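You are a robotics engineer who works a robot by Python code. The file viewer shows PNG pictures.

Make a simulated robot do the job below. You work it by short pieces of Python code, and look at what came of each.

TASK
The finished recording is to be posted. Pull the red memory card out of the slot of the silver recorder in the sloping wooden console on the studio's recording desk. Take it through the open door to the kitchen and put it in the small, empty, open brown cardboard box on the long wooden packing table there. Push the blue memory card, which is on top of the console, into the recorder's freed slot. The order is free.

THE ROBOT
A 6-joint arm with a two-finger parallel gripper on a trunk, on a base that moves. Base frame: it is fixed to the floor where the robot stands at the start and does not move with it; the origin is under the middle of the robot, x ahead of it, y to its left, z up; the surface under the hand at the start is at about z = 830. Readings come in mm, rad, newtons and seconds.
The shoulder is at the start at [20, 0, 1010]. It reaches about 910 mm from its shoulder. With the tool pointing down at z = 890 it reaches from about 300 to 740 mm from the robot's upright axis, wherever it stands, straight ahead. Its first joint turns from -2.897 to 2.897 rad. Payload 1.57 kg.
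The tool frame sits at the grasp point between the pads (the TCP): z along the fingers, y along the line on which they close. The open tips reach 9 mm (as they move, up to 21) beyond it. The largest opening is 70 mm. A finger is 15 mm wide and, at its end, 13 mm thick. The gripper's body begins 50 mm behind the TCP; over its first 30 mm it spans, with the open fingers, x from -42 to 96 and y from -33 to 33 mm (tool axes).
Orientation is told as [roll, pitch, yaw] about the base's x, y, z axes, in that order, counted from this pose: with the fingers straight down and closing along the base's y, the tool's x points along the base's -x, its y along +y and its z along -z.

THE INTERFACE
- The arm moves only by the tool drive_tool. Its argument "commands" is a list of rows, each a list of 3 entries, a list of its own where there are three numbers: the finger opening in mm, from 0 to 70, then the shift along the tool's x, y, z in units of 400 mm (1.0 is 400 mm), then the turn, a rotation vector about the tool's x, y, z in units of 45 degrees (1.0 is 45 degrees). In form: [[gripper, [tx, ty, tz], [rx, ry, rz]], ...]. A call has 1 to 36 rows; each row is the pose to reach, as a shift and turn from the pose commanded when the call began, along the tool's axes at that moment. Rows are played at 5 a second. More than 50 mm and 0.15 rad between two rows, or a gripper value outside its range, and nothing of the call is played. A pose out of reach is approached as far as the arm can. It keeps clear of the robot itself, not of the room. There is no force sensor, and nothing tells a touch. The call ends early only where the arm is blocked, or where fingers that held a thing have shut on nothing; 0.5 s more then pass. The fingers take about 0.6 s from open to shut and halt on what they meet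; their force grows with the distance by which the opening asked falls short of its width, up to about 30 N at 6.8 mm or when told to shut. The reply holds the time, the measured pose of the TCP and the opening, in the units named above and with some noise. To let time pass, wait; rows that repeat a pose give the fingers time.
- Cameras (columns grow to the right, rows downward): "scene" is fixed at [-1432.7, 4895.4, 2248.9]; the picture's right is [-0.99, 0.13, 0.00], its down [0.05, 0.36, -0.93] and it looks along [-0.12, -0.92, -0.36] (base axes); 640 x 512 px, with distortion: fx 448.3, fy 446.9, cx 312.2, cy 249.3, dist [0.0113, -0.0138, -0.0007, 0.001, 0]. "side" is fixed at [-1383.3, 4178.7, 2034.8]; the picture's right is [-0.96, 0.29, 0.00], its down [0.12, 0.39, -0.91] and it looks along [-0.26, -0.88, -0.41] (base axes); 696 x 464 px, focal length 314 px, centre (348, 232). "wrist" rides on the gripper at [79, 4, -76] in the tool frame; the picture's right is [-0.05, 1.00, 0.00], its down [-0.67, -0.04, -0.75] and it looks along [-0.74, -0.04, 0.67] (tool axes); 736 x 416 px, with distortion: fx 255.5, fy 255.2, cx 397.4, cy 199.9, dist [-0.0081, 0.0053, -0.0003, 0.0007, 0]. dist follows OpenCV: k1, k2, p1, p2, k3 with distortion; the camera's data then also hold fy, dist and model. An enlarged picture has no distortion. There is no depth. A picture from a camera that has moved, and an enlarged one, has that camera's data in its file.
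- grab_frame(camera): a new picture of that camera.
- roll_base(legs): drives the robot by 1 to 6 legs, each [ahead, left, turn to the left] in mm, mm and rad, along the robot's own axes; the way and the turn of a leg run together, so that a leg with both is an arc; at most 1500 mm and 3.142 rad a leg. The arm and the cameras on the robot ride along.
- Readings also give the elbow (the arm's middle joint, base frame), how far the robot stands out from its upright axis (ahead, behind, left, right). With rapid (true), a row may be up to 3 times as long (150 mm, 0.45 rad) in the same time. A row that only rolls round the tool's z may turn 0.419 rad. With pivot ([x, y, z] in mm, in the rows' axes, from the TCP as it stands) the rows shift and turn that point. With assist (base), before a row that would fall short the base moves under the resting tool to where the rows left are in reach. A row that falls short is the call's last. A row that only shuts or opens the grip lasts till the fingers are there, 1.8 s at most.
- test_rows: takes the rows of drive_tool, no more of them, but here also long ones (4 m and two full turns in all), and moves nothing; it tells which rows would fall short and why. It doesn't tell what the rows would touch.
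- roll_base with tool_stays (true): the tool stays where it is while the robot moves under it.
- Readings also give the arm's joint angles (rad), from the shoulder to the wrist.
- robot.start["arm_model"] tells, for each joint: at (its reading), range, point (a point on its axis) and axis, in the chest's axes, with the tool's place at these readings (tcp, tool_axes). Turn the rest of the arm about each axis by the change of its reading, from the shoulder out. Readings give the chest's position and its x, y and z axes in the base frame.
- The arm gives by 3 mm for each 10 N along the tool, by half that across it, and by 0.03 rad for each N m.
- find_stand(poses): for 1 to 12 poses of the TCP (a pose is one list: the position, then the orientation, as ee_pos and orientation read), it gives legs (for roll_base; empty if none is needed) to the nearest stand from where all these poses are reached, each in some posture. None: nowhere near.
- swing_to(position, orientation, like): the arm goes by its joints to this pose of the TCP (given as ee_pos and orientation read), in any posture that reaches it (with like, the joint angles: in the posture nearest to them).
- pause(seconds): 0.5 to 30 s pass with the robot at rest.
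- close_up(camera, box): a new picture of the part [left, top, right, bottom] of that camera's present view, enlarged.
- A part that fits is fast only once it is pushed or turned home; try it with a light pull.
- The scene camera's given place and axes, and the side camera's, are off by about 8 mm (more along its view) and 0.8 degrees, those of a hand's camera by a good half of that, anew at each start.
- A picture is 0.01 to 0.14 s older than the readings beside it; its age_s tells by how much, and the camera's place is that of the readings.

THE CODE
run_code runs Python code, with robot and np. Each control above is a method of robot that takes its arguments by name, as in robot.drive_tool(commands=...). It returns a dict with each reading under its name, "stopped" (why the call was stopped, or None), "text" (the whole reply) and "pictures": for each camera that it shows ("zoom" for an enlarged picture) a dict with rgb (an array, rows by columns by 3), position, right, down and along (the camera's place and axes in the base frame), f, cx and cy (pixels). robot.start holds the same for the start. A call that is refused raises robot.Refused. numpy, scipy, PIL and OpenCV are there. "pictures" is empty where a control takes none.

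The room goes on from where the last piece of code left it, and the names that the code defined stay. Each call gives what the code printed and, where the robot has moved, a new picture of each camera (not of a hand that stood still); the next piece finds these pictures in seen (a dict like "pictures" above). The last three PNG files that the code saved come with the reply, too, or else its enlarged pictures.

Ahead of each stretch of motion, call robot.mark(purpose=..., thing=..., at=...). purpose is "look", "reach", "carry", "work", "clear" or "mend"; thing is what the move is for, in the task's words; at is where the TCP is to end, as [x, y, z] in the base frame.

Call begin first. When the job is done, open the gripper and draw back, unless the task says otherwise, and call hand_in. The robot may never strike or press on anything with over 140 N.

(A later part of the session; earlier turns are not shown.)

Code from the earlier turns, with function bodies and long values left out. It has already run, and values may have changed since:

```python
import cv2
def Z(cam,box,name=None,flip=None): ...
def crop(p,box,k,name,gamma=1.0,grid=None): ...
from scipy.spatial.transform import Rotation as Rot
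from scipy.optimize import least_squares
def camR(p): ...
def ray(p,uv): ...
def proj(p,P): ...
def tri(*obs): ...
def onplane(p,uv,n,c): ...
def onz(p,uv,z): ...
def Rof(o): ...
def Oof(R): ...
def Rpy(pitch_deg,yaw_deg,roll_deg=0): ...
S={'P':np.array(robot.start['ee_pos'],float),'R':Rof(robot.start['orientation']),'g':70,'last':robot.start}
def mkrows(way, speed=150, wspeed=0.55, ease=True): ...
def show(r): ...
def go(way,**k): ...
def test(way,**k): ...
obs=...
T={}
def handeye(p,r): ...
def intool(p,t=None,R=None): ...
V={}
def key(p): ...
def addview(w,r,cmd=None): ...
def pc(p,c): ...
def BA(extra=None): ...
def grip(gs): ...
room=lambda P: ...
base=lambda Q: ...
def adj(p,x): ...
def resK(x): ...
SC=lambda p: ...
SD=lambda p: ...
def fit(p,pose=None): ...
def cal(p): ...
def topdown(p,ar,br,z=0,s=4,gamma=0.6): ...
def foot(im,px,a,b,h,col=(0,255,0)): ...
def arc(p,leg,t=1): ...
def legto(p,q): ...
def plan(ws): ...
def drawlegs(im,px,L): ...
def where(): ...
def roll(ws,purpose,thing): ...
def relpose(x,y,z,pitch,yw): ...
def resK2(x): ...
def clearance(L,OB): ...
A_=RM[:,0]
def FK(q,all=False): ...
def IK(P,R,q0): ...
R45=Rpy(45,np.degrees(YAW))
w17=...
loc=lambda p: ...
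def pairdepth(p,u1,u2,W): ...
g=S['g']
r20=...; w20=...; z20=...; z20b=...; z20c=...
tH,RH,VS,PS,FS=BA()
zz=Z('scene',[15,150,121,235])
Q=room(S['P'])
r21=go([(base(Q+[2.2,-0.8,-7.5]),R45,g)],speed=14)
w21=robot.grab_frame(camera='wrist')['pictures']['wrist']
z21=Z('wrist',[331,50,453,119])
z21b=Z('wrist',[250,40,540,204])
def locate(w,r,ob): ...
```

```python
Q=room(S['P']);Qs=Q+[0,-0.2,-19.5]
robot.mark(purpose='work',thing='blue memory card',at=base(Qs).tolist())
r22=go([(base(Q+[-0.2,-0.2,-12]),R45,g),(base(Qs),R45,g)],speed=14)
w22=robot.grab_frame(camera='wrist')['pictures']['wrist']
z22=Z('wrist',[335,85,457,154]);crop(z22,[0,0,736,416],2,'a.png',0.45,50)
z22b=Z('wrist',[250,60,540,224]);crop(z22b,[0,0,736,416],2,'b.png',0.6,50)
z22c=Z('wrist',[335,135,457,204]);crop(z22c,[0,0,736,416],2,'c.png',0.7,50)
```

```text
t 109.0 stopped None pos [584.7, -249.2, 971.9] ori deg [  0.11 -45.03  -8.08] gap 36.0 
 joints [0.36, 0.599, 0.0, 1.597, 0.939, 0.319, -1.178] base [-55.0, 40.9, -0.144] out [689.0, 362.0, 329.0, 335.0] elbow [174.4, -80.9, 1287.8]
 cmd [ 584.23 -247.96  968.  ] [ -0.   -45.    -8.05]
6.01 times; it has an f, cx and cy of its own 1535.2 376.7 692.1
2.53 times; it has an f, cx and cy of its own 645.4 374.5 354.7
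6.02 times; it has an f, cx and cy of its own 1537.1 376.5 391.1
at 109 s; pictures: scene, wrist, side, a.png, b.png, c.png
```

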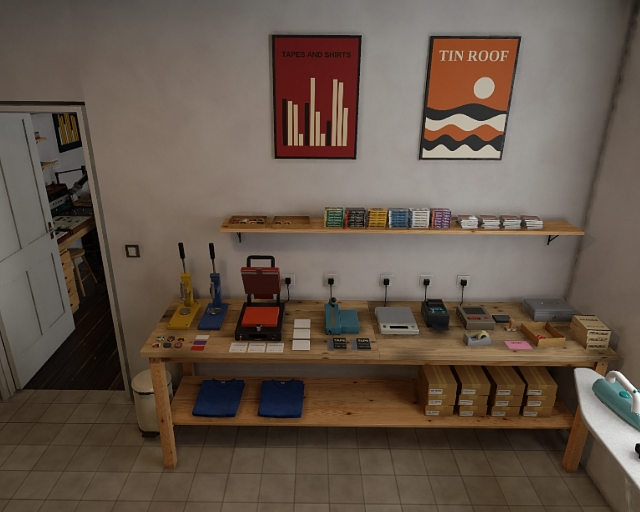

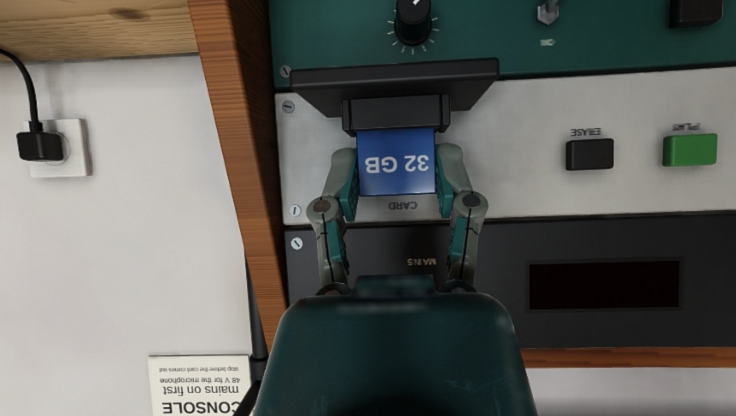

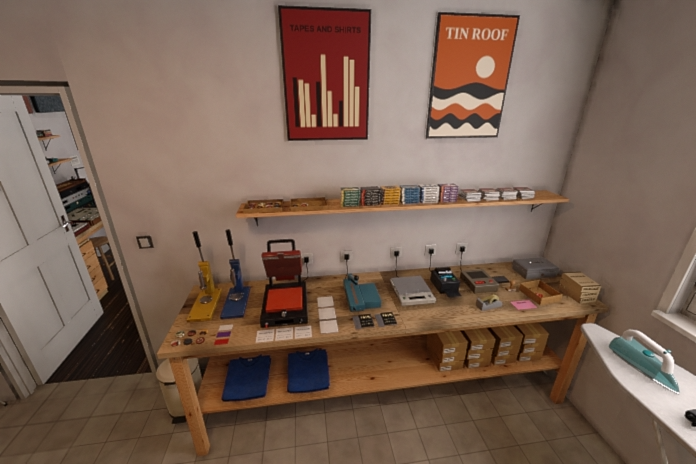

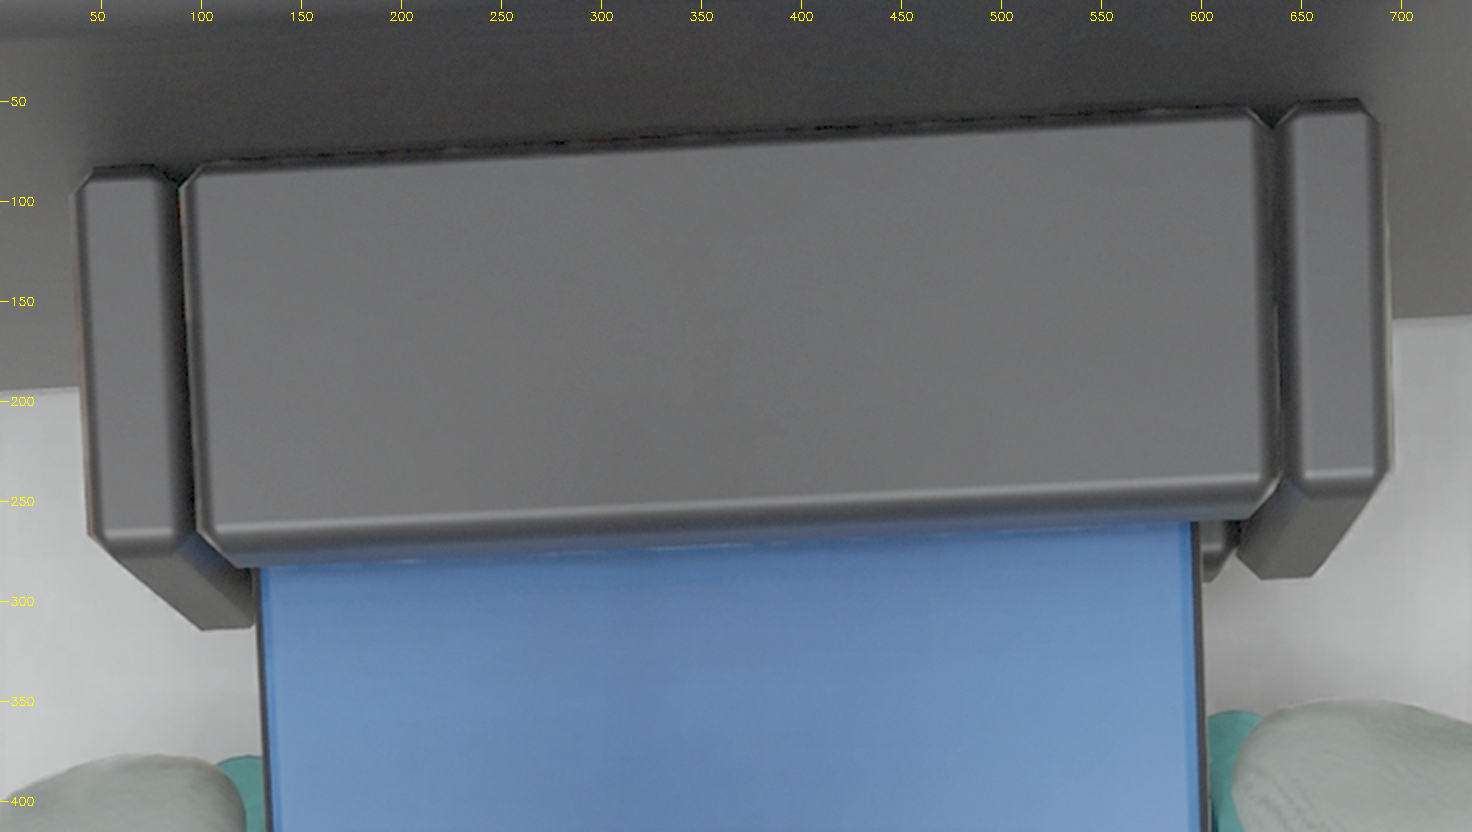

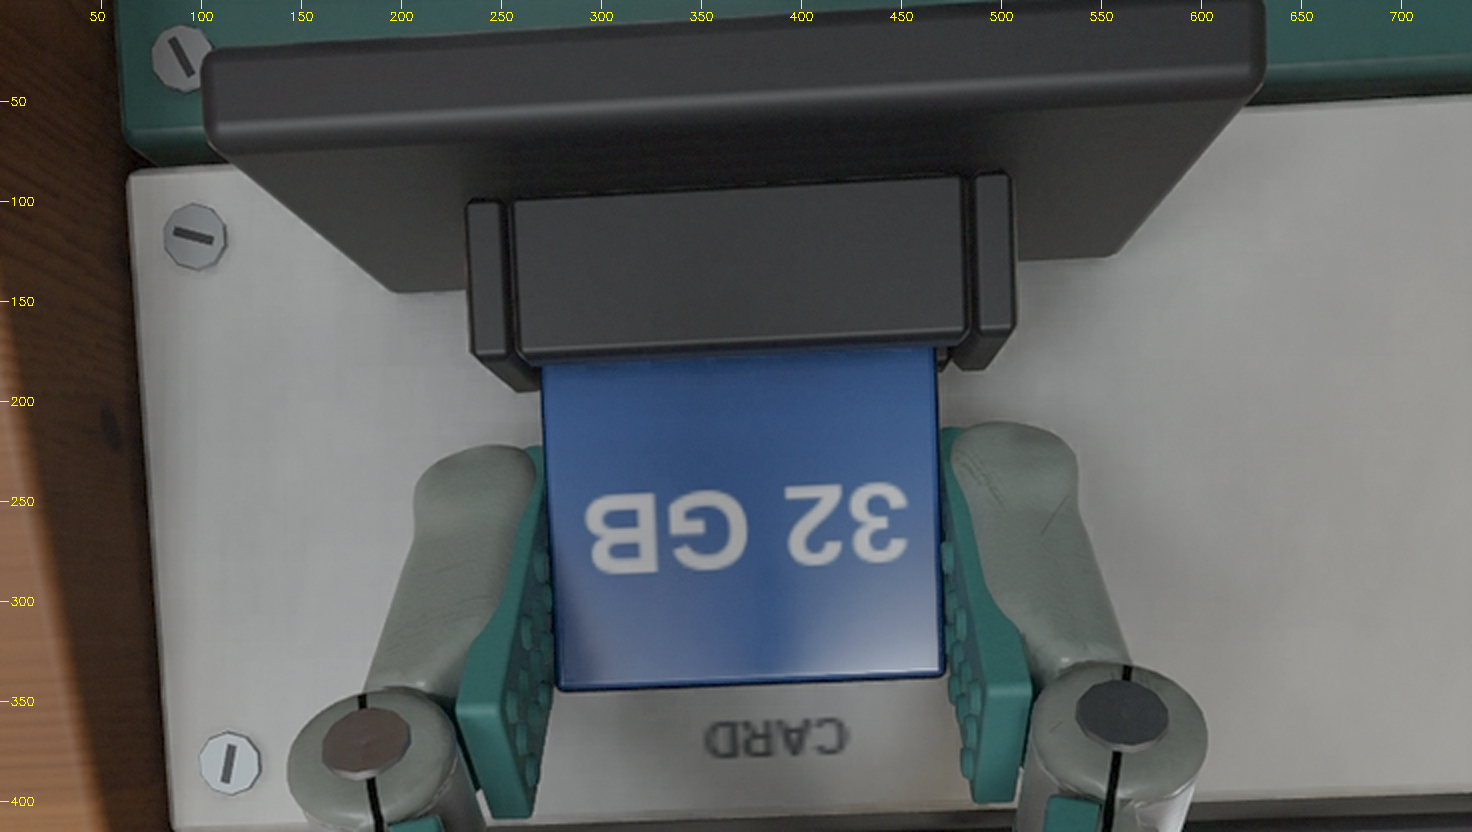

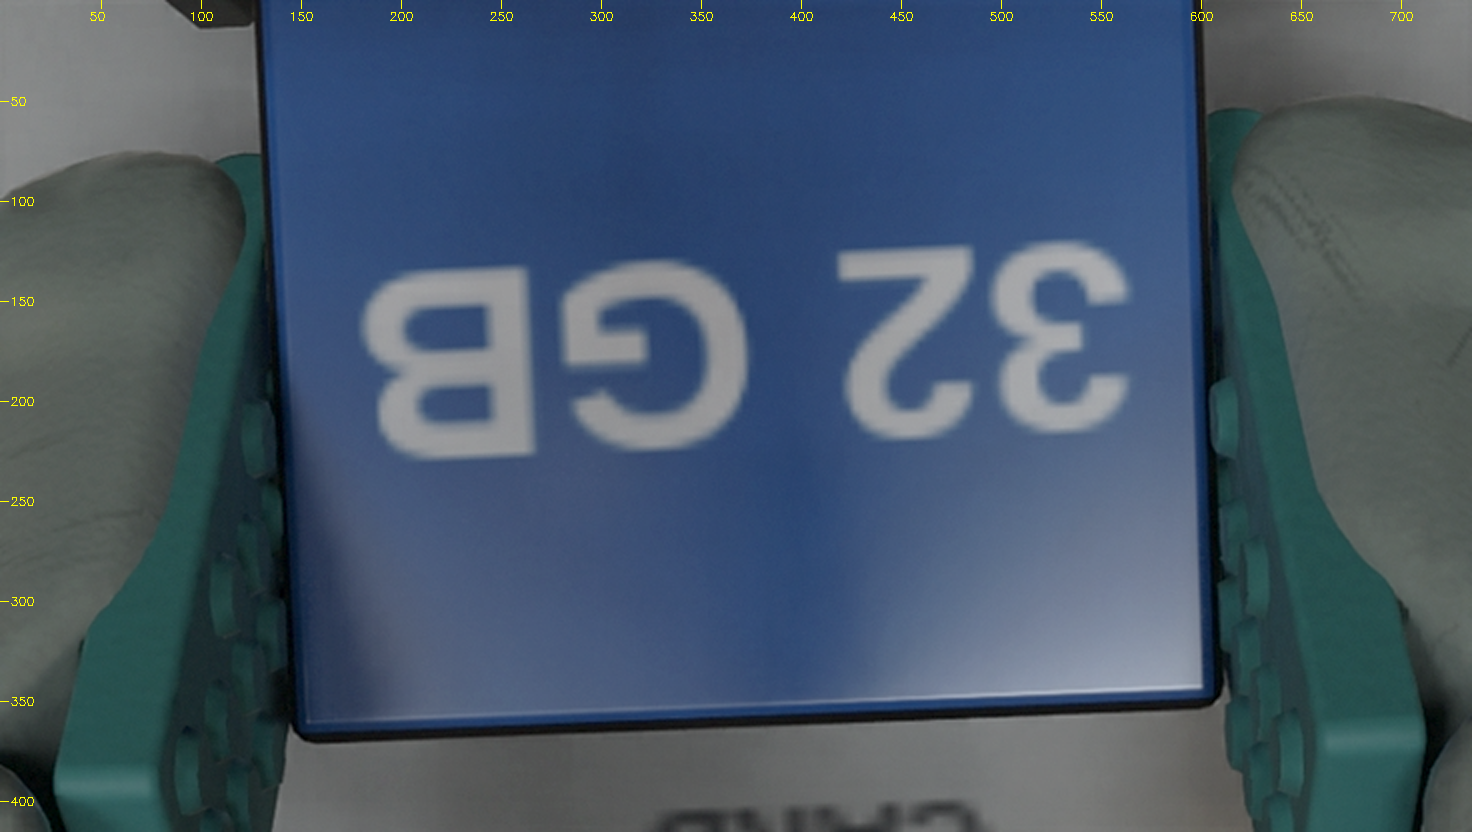

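```python
locate(w22,r22,{'scr_sl':(z22b,(96.5,118)),'scr_su':(z22b,(114,381.7)),'sock_j_m':(z22,(88.5,94)),'sock_j_p':(z22,(636.5,64))})
print(pairdepth(fit(z22c),(149.5,366),(607,348.5),34.9))
zz=Z('scene',[15,150,121,235]);crop(zz,[240,210,420,350],6,'b.png',0.5,20)
```

```text
view [array([ 583.06, -249.04,  972.58]), array([ 584.7, -249.2,  971.9])] [  0.03 -45.08  -7.98] [  0.11 -45.03  -8.08]
cost 1.3141046208829903 tcp [ 612.2  -163.83  971.87] [  0.05 -45.07  -8.04] cmd [ 613.2 -163.7  968. ]
(array([ 615.23, -181.2 ,  975.31]), array([ 615.23, -146.3 ,  975.35]))
6.01 times; it has an f, cx and cy of its own 2693.5 1786.3 597.1
at 109 s; pictures: b.png
```

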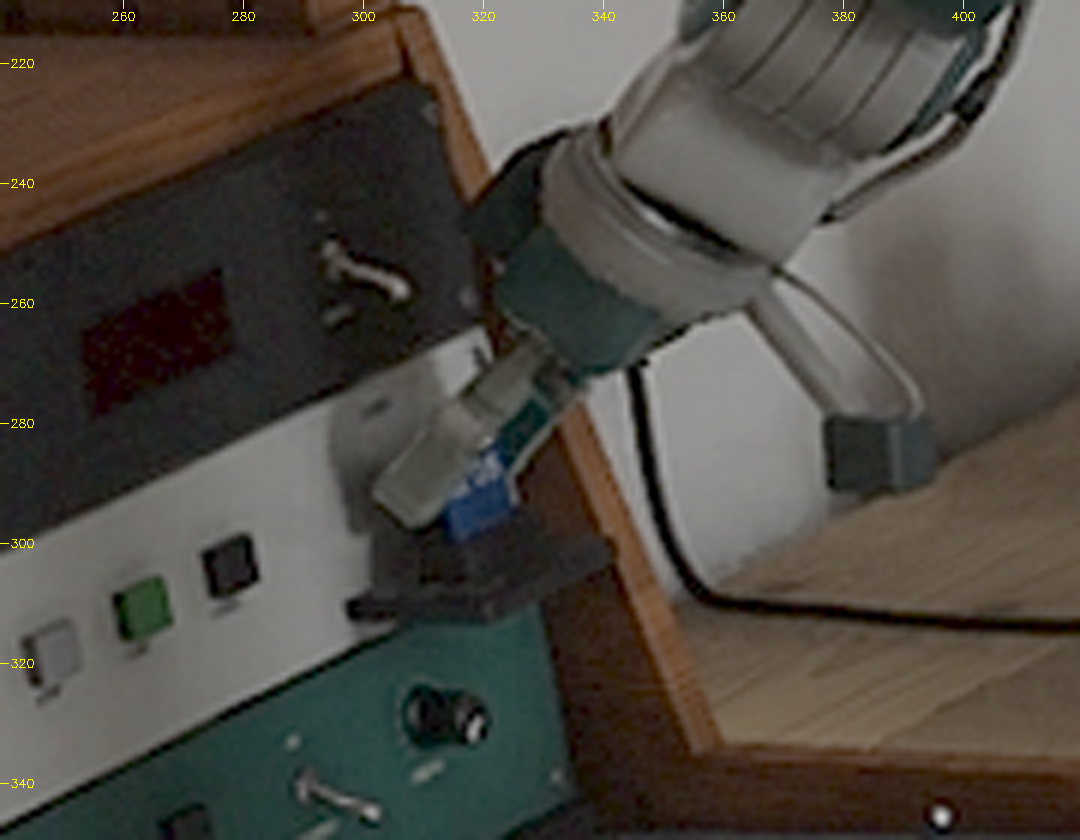

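```python
Qp=np.array([613.0,-163.5,973.3])
robot.mark(purpose='work',thing='blue memory card',at=base(Qp).tolist())
r23=go([(base(Qp),R45,g)],speed=9)
w23=robot.grab_frame(camera='wrist')['pictures']['wrist']
z23=Z('wrist',[335,85,457,154]);crop(z23,[0,0,736,416],2,'a.png',0.45,50)
z23b=Z('wrist',[250,60,540,224]);crop(z23b,[0,0,736,416],2,'b.png',0.6,50)
z23c=Z('wrist',[335,135,457,204])
def shift(p,q,box):
    a=cv2.cvtColor(p['rgb'],cv2.COLOR_RGB2GRAY).astype(np.float32)**.5;b=cv2.cvtColor(q['rgb'],cv2.COLOR_RGB2GRAY).astype(np.float32)**.5
    m=cv2.matchTemplate(b,a[box[1]:box[3],box[0]:box[2]],cv2.TM_CCOEFF_NORMED);_,v,_,l=cv2.minMaxLoc(m);return l[0]-box[0],l[1]-box[1],round(v,2)
print('socket px (14/mm)',shift(z22,z23,(25,200,120,330)),shift(z22,z23,(610,180,710,310)),'card',shift(z22c,z23c,(170,100,580,250)))
```

```text
t 110.0 stopped None pos [583.4, -247.8, 973.0] ori deg [  0.   -44.81  -8.02] gap 36.0 
 joints [0.36, 0.597, 0.0, 1.595, 0.916, 0.323, -1.154] base [-55.2, 40.9, -0.144] out [689.0, 362.0, 329.0, 335.0] elbow [176.9, -76.0, 1288.3]
 cmd [ 584.06 -247.73  973.3 ] [ -0.   -45.    -8.05]
6.01 times; it has an f, cx and cy of its own 1535.2 376.7 692.1
2.53 times; it has an f, cx and cy of its own 645.4 374.5 354.7
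6.02 times; it has an f, cx and cy of its own 1537.1 376.5 391.1
socket px (14/mm) (-7, -11, 0.99) (-9, -11, 0.99) card (0, 0, 1.0)
at 110 s; pictures: scene, wrist, side, a.png, b.png
```

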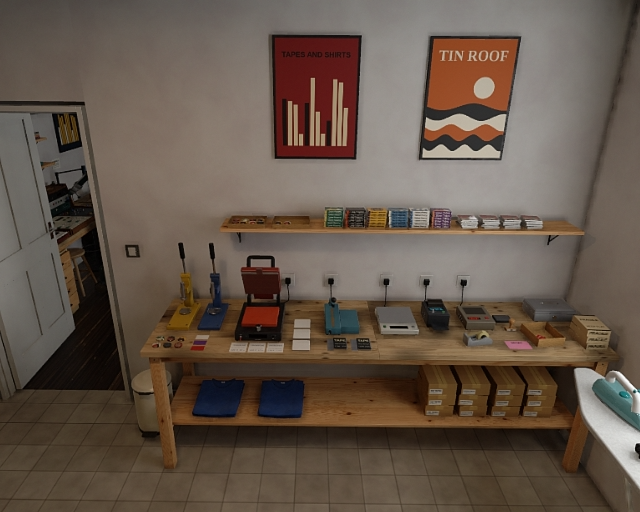

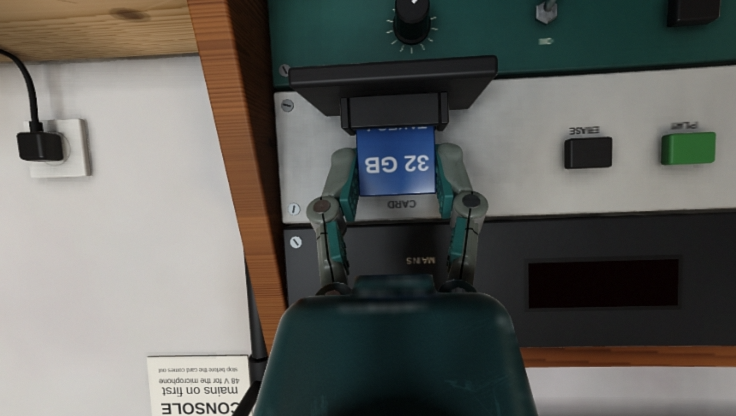

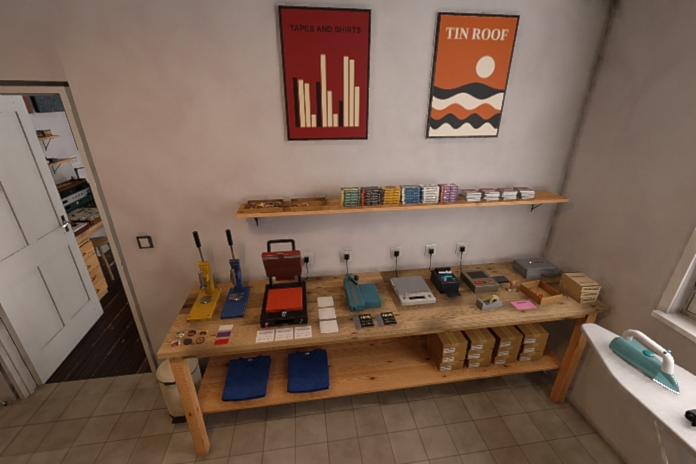

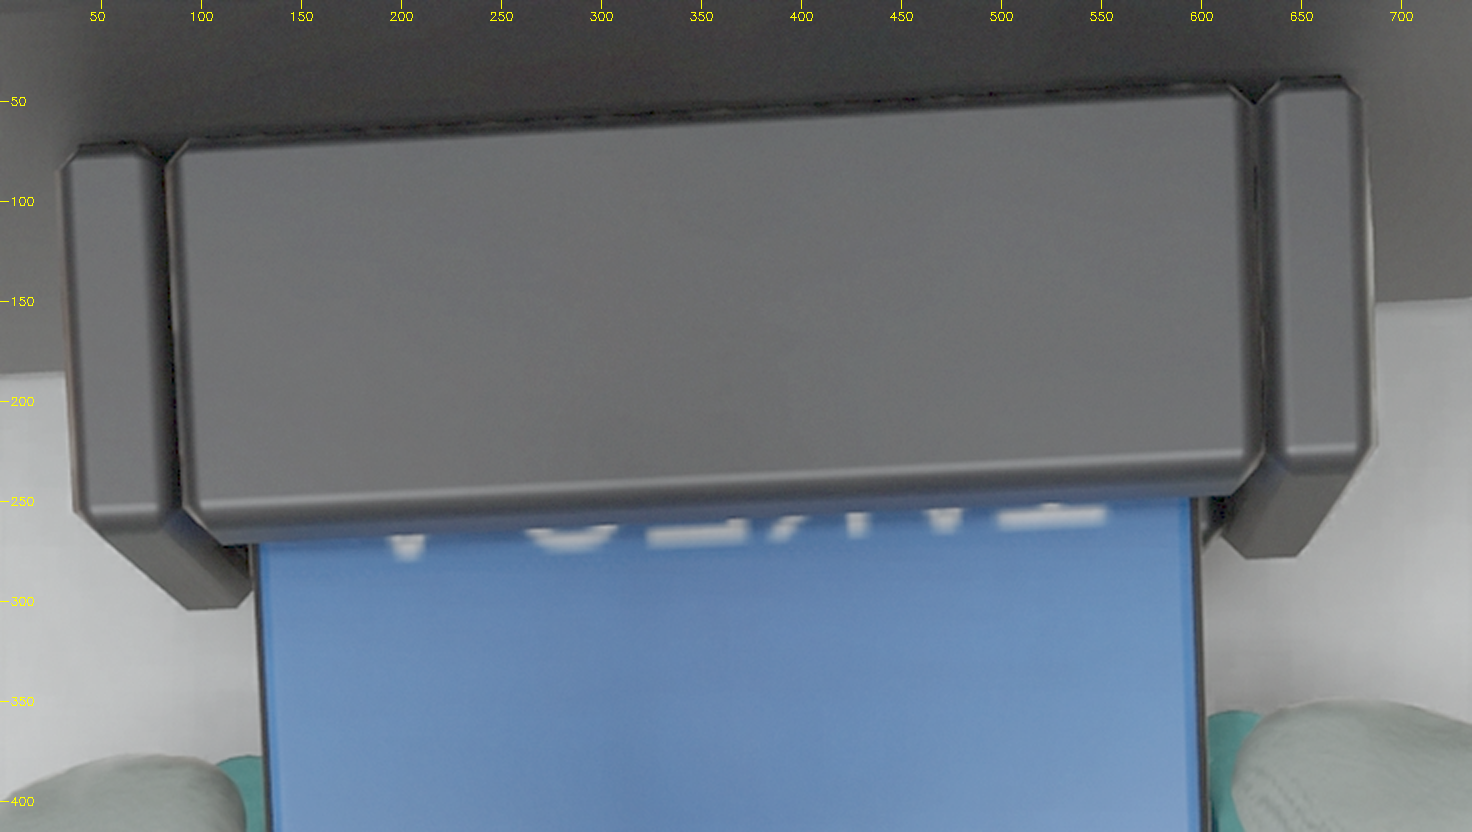

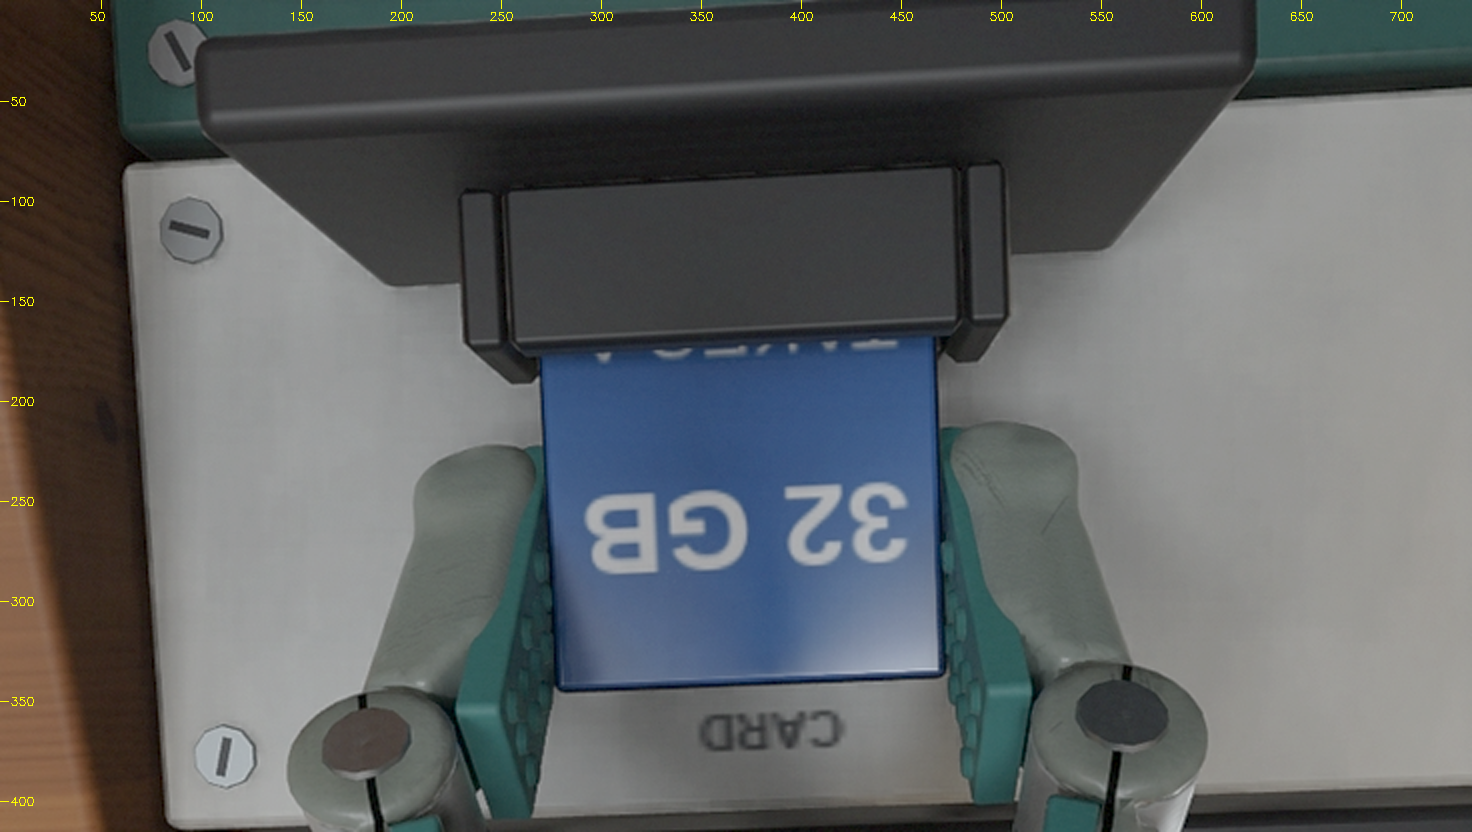

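```python
r24=go([(base(Qp+[0,0,1.3]),R45,g)],speed=4)
w24=robot.grab_frame(camera='wrist')['pictures']['wrist']
z24=Z('wrist',[335,85,457,154]);crop(z24,[0,0,736,416],2,'a.png',0.45,50)
z24b=Z('wrist',[250,60,540,224])
z24c=Z('wrist',[335,135,457,204])
print('socket px (14/mm)',shift(z23,z24,(25,200,120,330)),shift(z23,z24,(610,180,710,310)),'card',shift(z23c,z24c,(170,100,580,250)))
```

```text
t 110.8 stopped None pos [583.7, -248.2, 975.0] ori deg [  0.   -44.81  -8.02] gap 36.0 
 joints [0.358, 0.592, 0.0, 1.597, 0.911, 0.323, -1.147] base [-55.1, 40.9, -0.144] out [688.0, 362.0, 329.0, 335.0] elbow [174.5, -75.3, 1287.4]
 cmd [ 584.06 -247.73  974.6 ] [ -0.   -45.    -8.05]
6.01 times; it has an f, cx and cy of its own 1535.2 376.7 692.1
2.53 times; it has an f, cx and cy of its own 645.4 374.5 354.7
6.02 times; it has an f, cx and cy of its own 1537.1 376.5 391.1
socket px (14/mm) (-7, -29, 0.99) (-9, -29, 0.99) card (0, 0, 1.0)
at 111 s; pictures: scene, wrist, side, a.png
```

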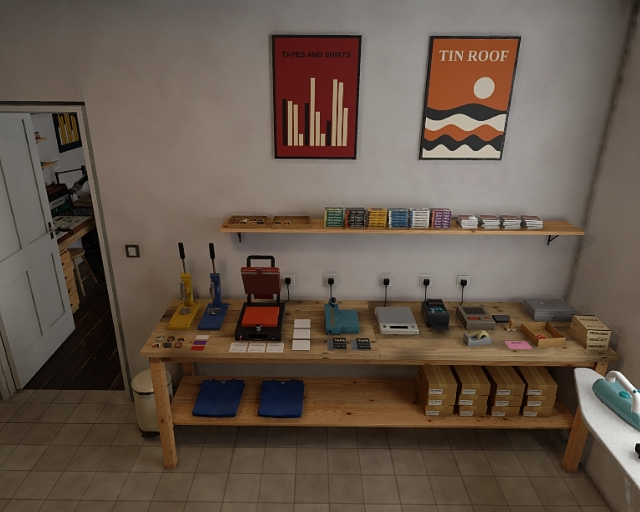

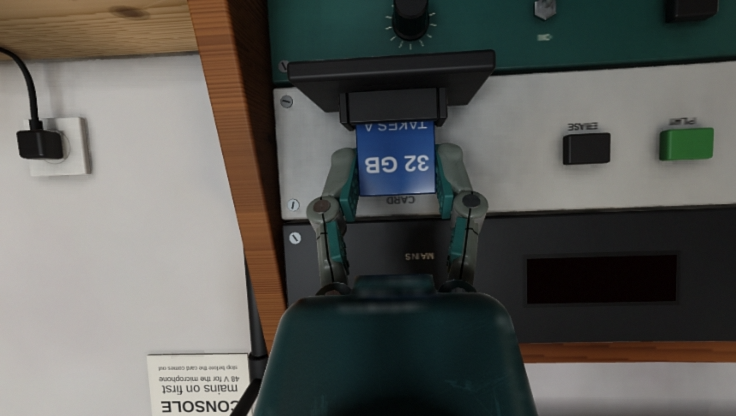

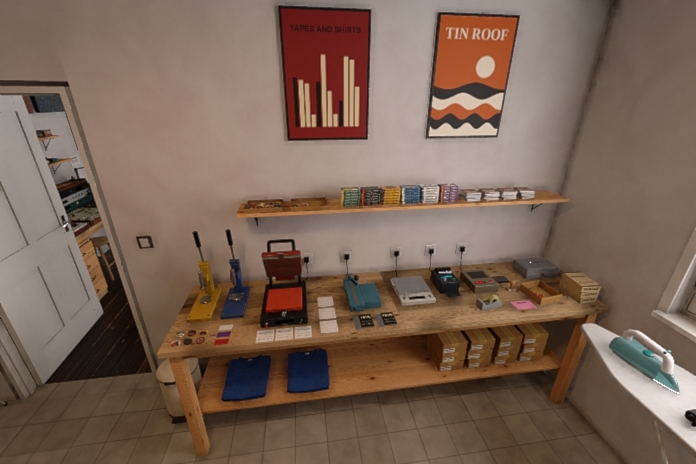

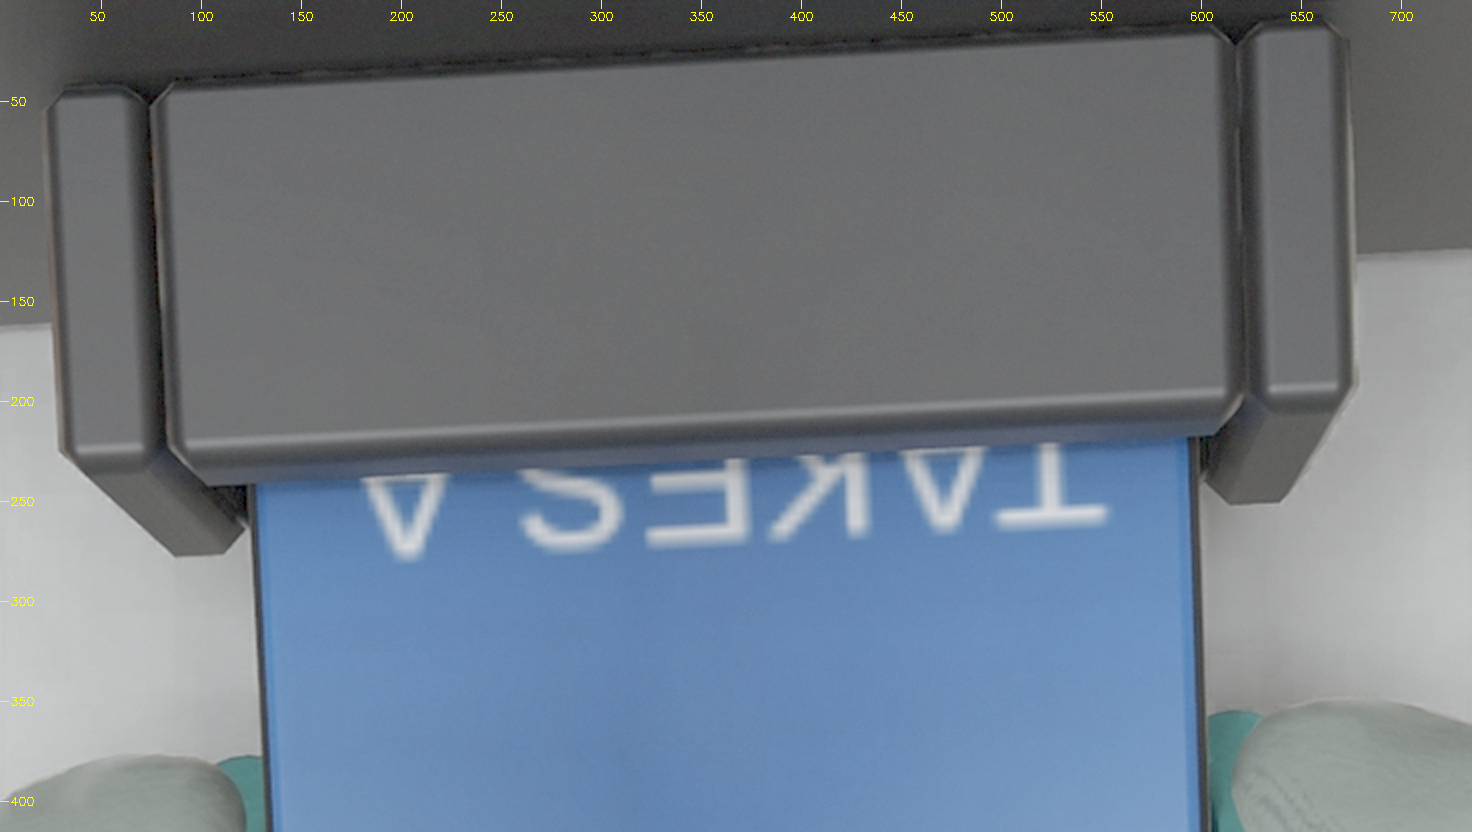

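```python
z25=Z('wrist',[335,85,457,154])
print(shift(z24,z25,(25,170,120,300)),shift(z24,z25,(600,150,700,280)),key(z25),key(z24))
def track(p,q,uv,h=28):
    x,y=int(round(uv[0])),int(round(uv[1]));x0,y0=max(x-h,0),max(y-h,0)
    a=cv2.cvtColor(p['rgb'],cv2.COLOR_RGB2GRAY).astype(np.float32)**.5;b=cv2.cvtColor(q['rgb'],cv2.COLOR_RGB2GRAY).astype(np.float32)**.5
    X0,Y0=max(x0-60,0),max(y0-60,0)
    m=cv2.matchTemplate(b[Y0:y+h+60,X0:x+h+60],a[y0:y+h,x0:x+h],cv2.TM_CCOEFF_NORMED);_,v,_,(i,j)=cv2.minMaxLoc(m)
    sub=lambda l,c,r:0.5*(l-r)/(l-2*c+r)
    di=sub(*m[j,i-1:i+2]) if 0<i<m.shape[1]-1 else 0;dj=sub(*m[j-1:j+2,i]) if 0<j<m.shape[0]-1 else 0
    return (uv[0]+X0+i+di-x0,uv[1]+Y0+j+dj-y0)
def state(w,r,z,zb,zc):
    locate(w,r,{'scr_sl':(zb,track(z22b,zb,(96.5,118),20)),'scr_su':(zb,track(z22b,zb,(114,381.7),20)),'sock_j_m':(z,track(z22,z,(88.5,94),20)),'sock_j_p':(z,track(z22,z,(636.5,64),20))})
    d=np.array(track(z22c,zc,(370,175),70))-(370,175)
    q=pairdepth(fit(zc),np.array((149.5,366))+d,np.array((607,348.5))+d,34.9);print('  card top mid',(q[0]+q[1])/2,'in-hand px',d)
state(w22,r22,z22,z22b,z22c);state(w23,r23,z23,z23b,z23c);state(w24,r24,z24,z24b,z24c)
```

```text
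6.01 times; it has an f, cx and cy of its own 1535.2 376.7 692.1
(0, 0, 1.0) (0, 0, 1.0) (np.float64(474.9), np.float64(-228.3), np.float64(974.3)) (np.float64(474.9), np.float64(-228.3), np.float64(974.3))
view [array([ 583.06, -249.04,  972.58]), array([ 584.7, -249.2,  971.9])] [  0.03 -45.08  -7.98] [  0.11 -45.03  -8.08]
cost 1.316739408390372 tcp [ 612.2  -163.83  971.87] [  0.05 -45.07  -8.04] cmd [ 613.  -163.5  974.6]
  card top mid [ 615.23 -163.75  975.33] in-hand px [ 0. -0.]
view [array([ 583.28, -246.79,  973.04]), array([ 583.4, -247.8,  973. ])] [ -0.04 -44.8   -7.9 ] [  0.   -44.81  -8.02]
cost 0.365693437974968 tcp [ 612.   -163.26  972.82] [  0.01 -44.81  -8.02] cmd [ 613.  -163.5  974.6]
  card top mid [ 615.04 -163.19  976.27] in-hand px [ 0.01 -0.  ]
view [array([ 582.87, -247.6 ,  976.25]), array([ 583.7, -248.2,  975. ])] [  0.04 -44.91  -7.96] [  0.   -44.81  -8.02]
cost 1.1663643853529302 tcp [ 611.54 -162.77  975.09] [  0.03 -44.86  -8.02] cmd [ 613.  -163.5  974.6]
  card top mid [ 614.58 -162.69  978.54] in-hand px [ 0.03 -0.02]
at 111 s; pictures: 148_zoom.png
```

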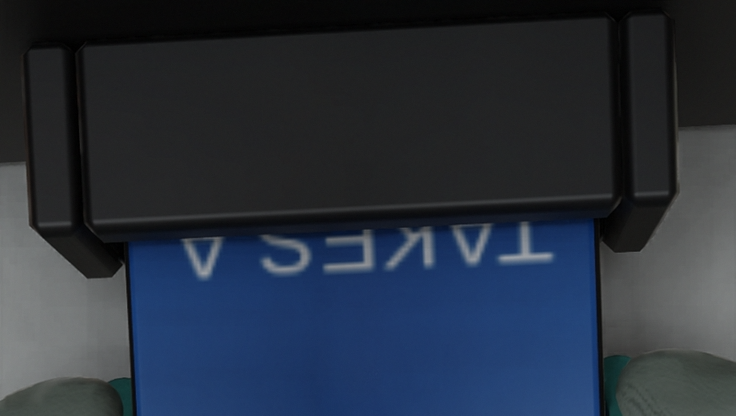

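```python
robot.mark(purpose='work',thing='blue memory card',at=base([613.0,-163.6,991]).tolist())
r26=go([(base([613.0,-163.6,991]),R45,g)],speed=25)
w26=robot.grab_frame(camera='wrist')['pictures']['wrist']
z26=Z('wrist',[331,45,453,114]);crop(z26,[0,0,736,416],2,'a.png',0.45,50)
z26b=Z('wrist',[250,40,540,204])
locate(w26,r26,{'scr_sl':(z26b,track(z21b,z26b,(87,90.3),20)),'scr_su':(z26b,track(z21b,z26b,(104.5,357.7),20)),'sock_j_m':(z26,track(z21,z26,(87.5,66.3),16)),'sock_j_p':(z26,track(z21,z26,(637,33.5),16))})
print(pairdepth(fit(z26),track(z21,z26,(146.3,318.7),8),track(z21,z26,(613.3,292.7),8),34.9))
```

```text
t 111.9 stopped None pos [582.3, -247.1, 991.7] ori deg [  0.   -44.81  -8.14] gap 36.0 
 joints [0.358, 0.571, 0.0, 1.583, 0.833, 0.347, -1.063] base [-55.1, 40.9, -0.144] out [688.0, 362.0, 329.0, 335.0] elbow [169.5, -75.9, 1294.0]
 cmd [ 584.05 -247.83  991.  ] [ -0.   -45.    -8.05]
6.00 times; it has an f, cx and cy of its own 1533.3 401.2 932.5
2.53 times; it has an f, cx and cy of its own 645.4 374.5 405.5
view [array([ 582.13, -246.74,  992.02]), array([ 582.3, -247.1,  991.7])] [  0.05 -44.9   -8.1 ] [  0.   -44.81  -8.14]
cost 0.7910371186755919 tcp [ 611.44 -162.82  991.3 ] [ -0.01 -44.89  -8.08] cmd [ 613.  -163.6  991. ]
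(array([ 614.18, -180.25,  952.88]), array([ 614.18, -145.35,  952.81]))
at 112 s; pictures: scene, wrist, side, a.png
```

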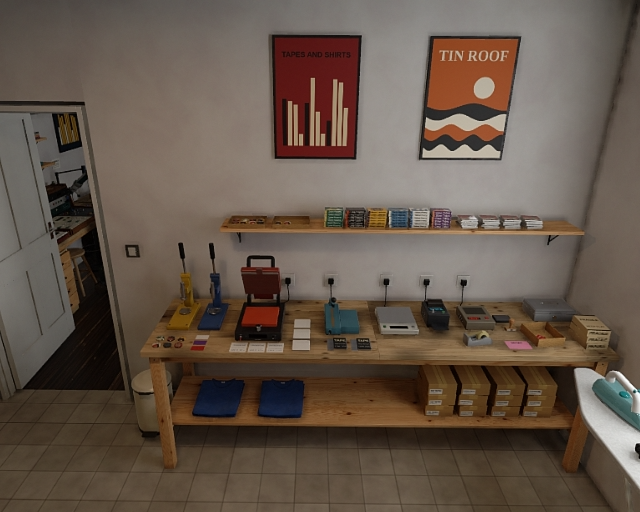

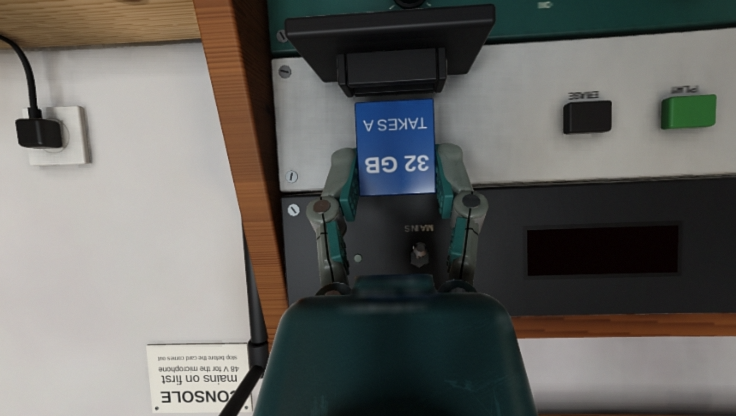

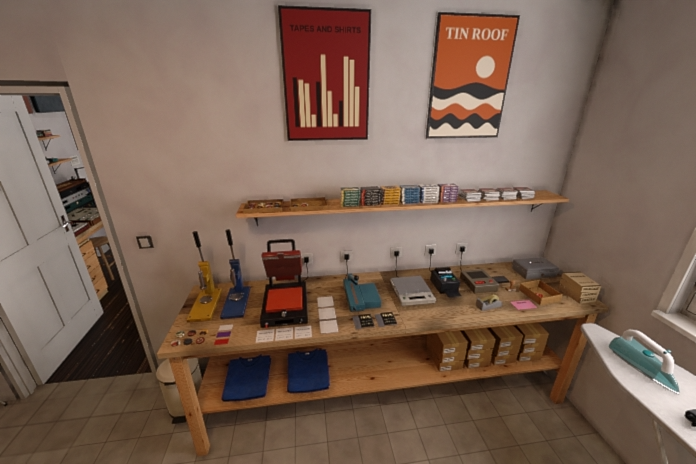

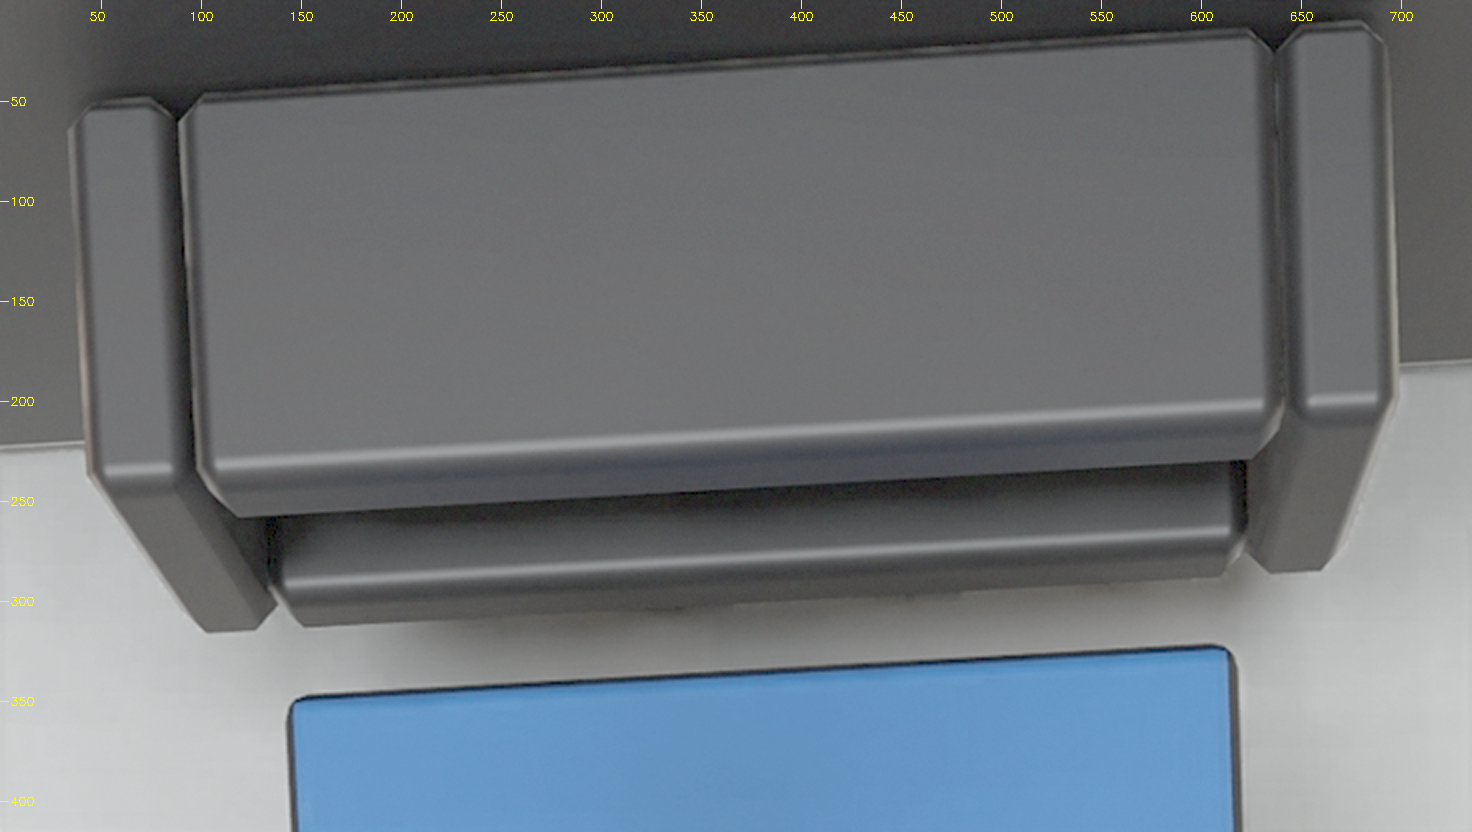

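```python
Qs=np.array([612.9,-163.5,966.7])
robot.mark(purpose='work',thing='blue memory card',at=base(Qs).tolist())
r27=go([(base(Qs),R45,g)],speed=16)
def shots():
    return robot.grab_frame(camera='wrist')['pictures']['wrist'],Z('wrist',[335,85,457,154]),Z('wrist',[250,60,540,224]),Z('wrist',[335,135,457,204])
s27=shots();state(s27[0],r27,*s27[1:]);crop(s27[1],[0,0,736,416],2,'a.png',0.45,50)
```

```text
t 114.1 stopped None pos [584.2, -246.6, 972.9] ori deg [  0.17 -45.15  -8.02] gap 36.0 
 joints [0.36, 0.599, 0.0, 1.599, 0.946, 0.318, -1.183] base [-55.1, 40.9, -0.144] out [688.0, 362.0, 329.0, 335.0] elbow [175.0, -78.7, 1289.2]
 cmd [ 583.96 -247.72  966.7 ] [ -0.   -45.    -8.05]
6.01 times; it has an f, cx and cy of its own 1535.2 376.7 692.1
2.53 times; it has an f, cx and cy of its own 645.4 374.5 354.7
6.02 times; it has an f, cx and cy of its own 1537.1 376.5 391.1
view [array([ 581.84, -247.72,  972.23]), array([ 584.2, -246.6,  972.9])] [  0.01 -45.21  -8.01] [  0.17 -45.15  -8.02]
cost 0.4580739425306678 tcp [ 611.92 -163.23  971.88] [  0.06 -45.19  -8.01] cmd [ 612.9 -163.5  966.7]
  card top mid [ 614.94 -163.14  975.35] in-hand px [0.03 0.02]
at 114 s; pictures: scene, wrist, side, a.png
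```

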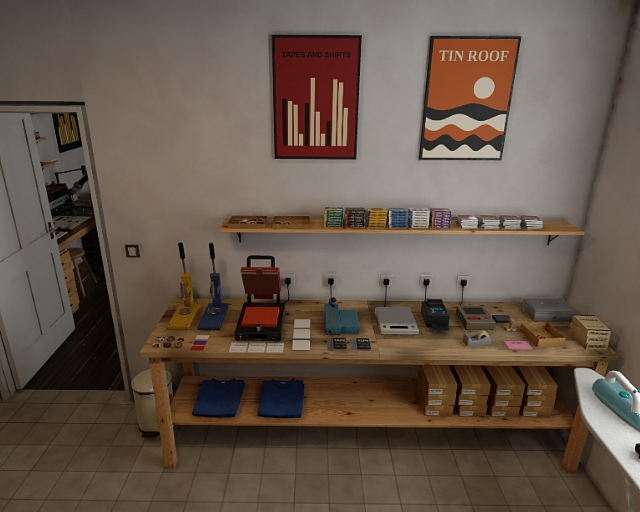

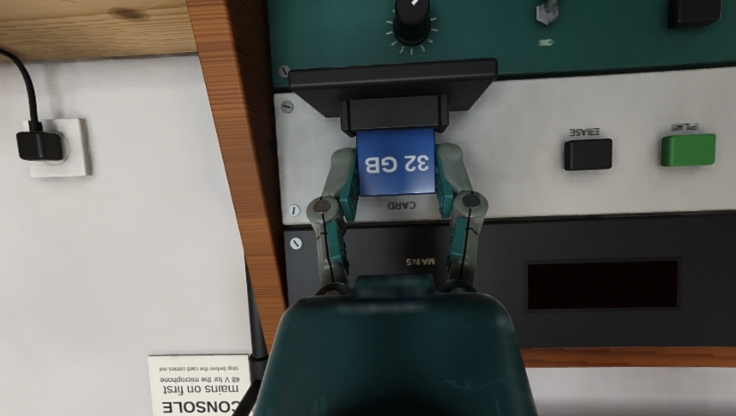

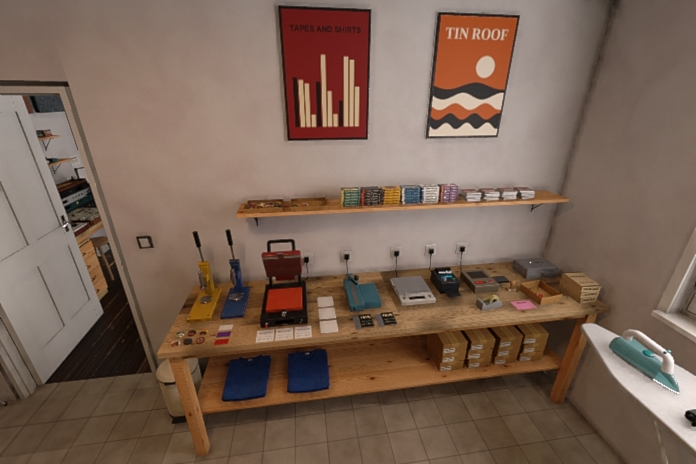

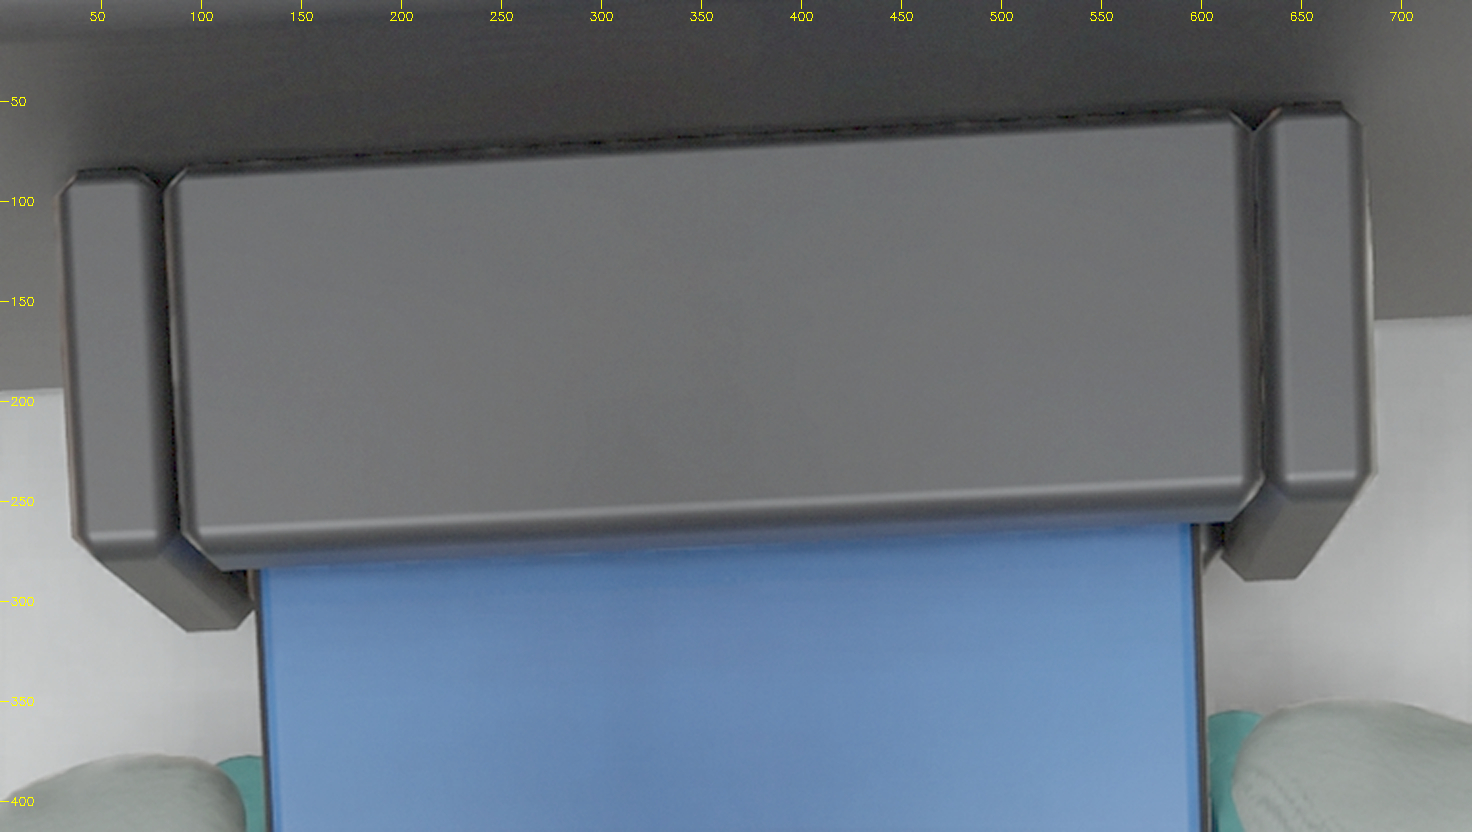

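```python
Qp=np.array([612.9,-163.5,972.8])
robot.mark(purpose='work',thing='blue memory card',at=base(Qp).tolist())
rows,e=mkrows([(base(Qp),R45,g)],speed=9)
r28=robot.drive_tool(commands=rows+[rows[-1]]*3);S['P'],S['R'],S['g']=e;S['last']=r28;show(r28)
s28=shots();state(s28[0],r28,*s28[1:]);crop(s28[1],[0,0,736,416],2,'a.png',0.45,50)
```

```text
t 115.8 stopped None pos [583.7, -246.5, 972.0] ori deg [  0.11 -44.81  -8.02] gap 36.0 
 joints [0.358, 0.595, 0.0, 1.599, 0.92, 0.321, -1.157] base [-55.1, 40.9, -0.144] out [688.0, 362.0, 329.0, 335.0] elbow [172.9, -74.9, 1289.5]
6.01 times; it has an f, cx and cy of its own 1535.2 376.7 692.1
2.53 times; it has an f, cx and cy of its own 645.4 374.5 354.7
6.02 times; it has an f, cx and cy of its own 1537.1 376.5 391.1
view [array([ 582.74, -246.89,  974.55]), array([ 583.7, -246.5,  972. ])] [ -0.01 -44.86  -8.03] [  0.11 -44.81  -8.02]
cost 0.5035362443732587 tcp [ 611.56 -162.86  973.22] [  0.03 -44.85  -8.05] cmd [ 612.9 -163.5  972.8]
  card top mid [ 614.6  -162.78  976.67] in-hand px [0.01 0.03]
at 116 s; pictures: scene, wrist, side, a.png
```

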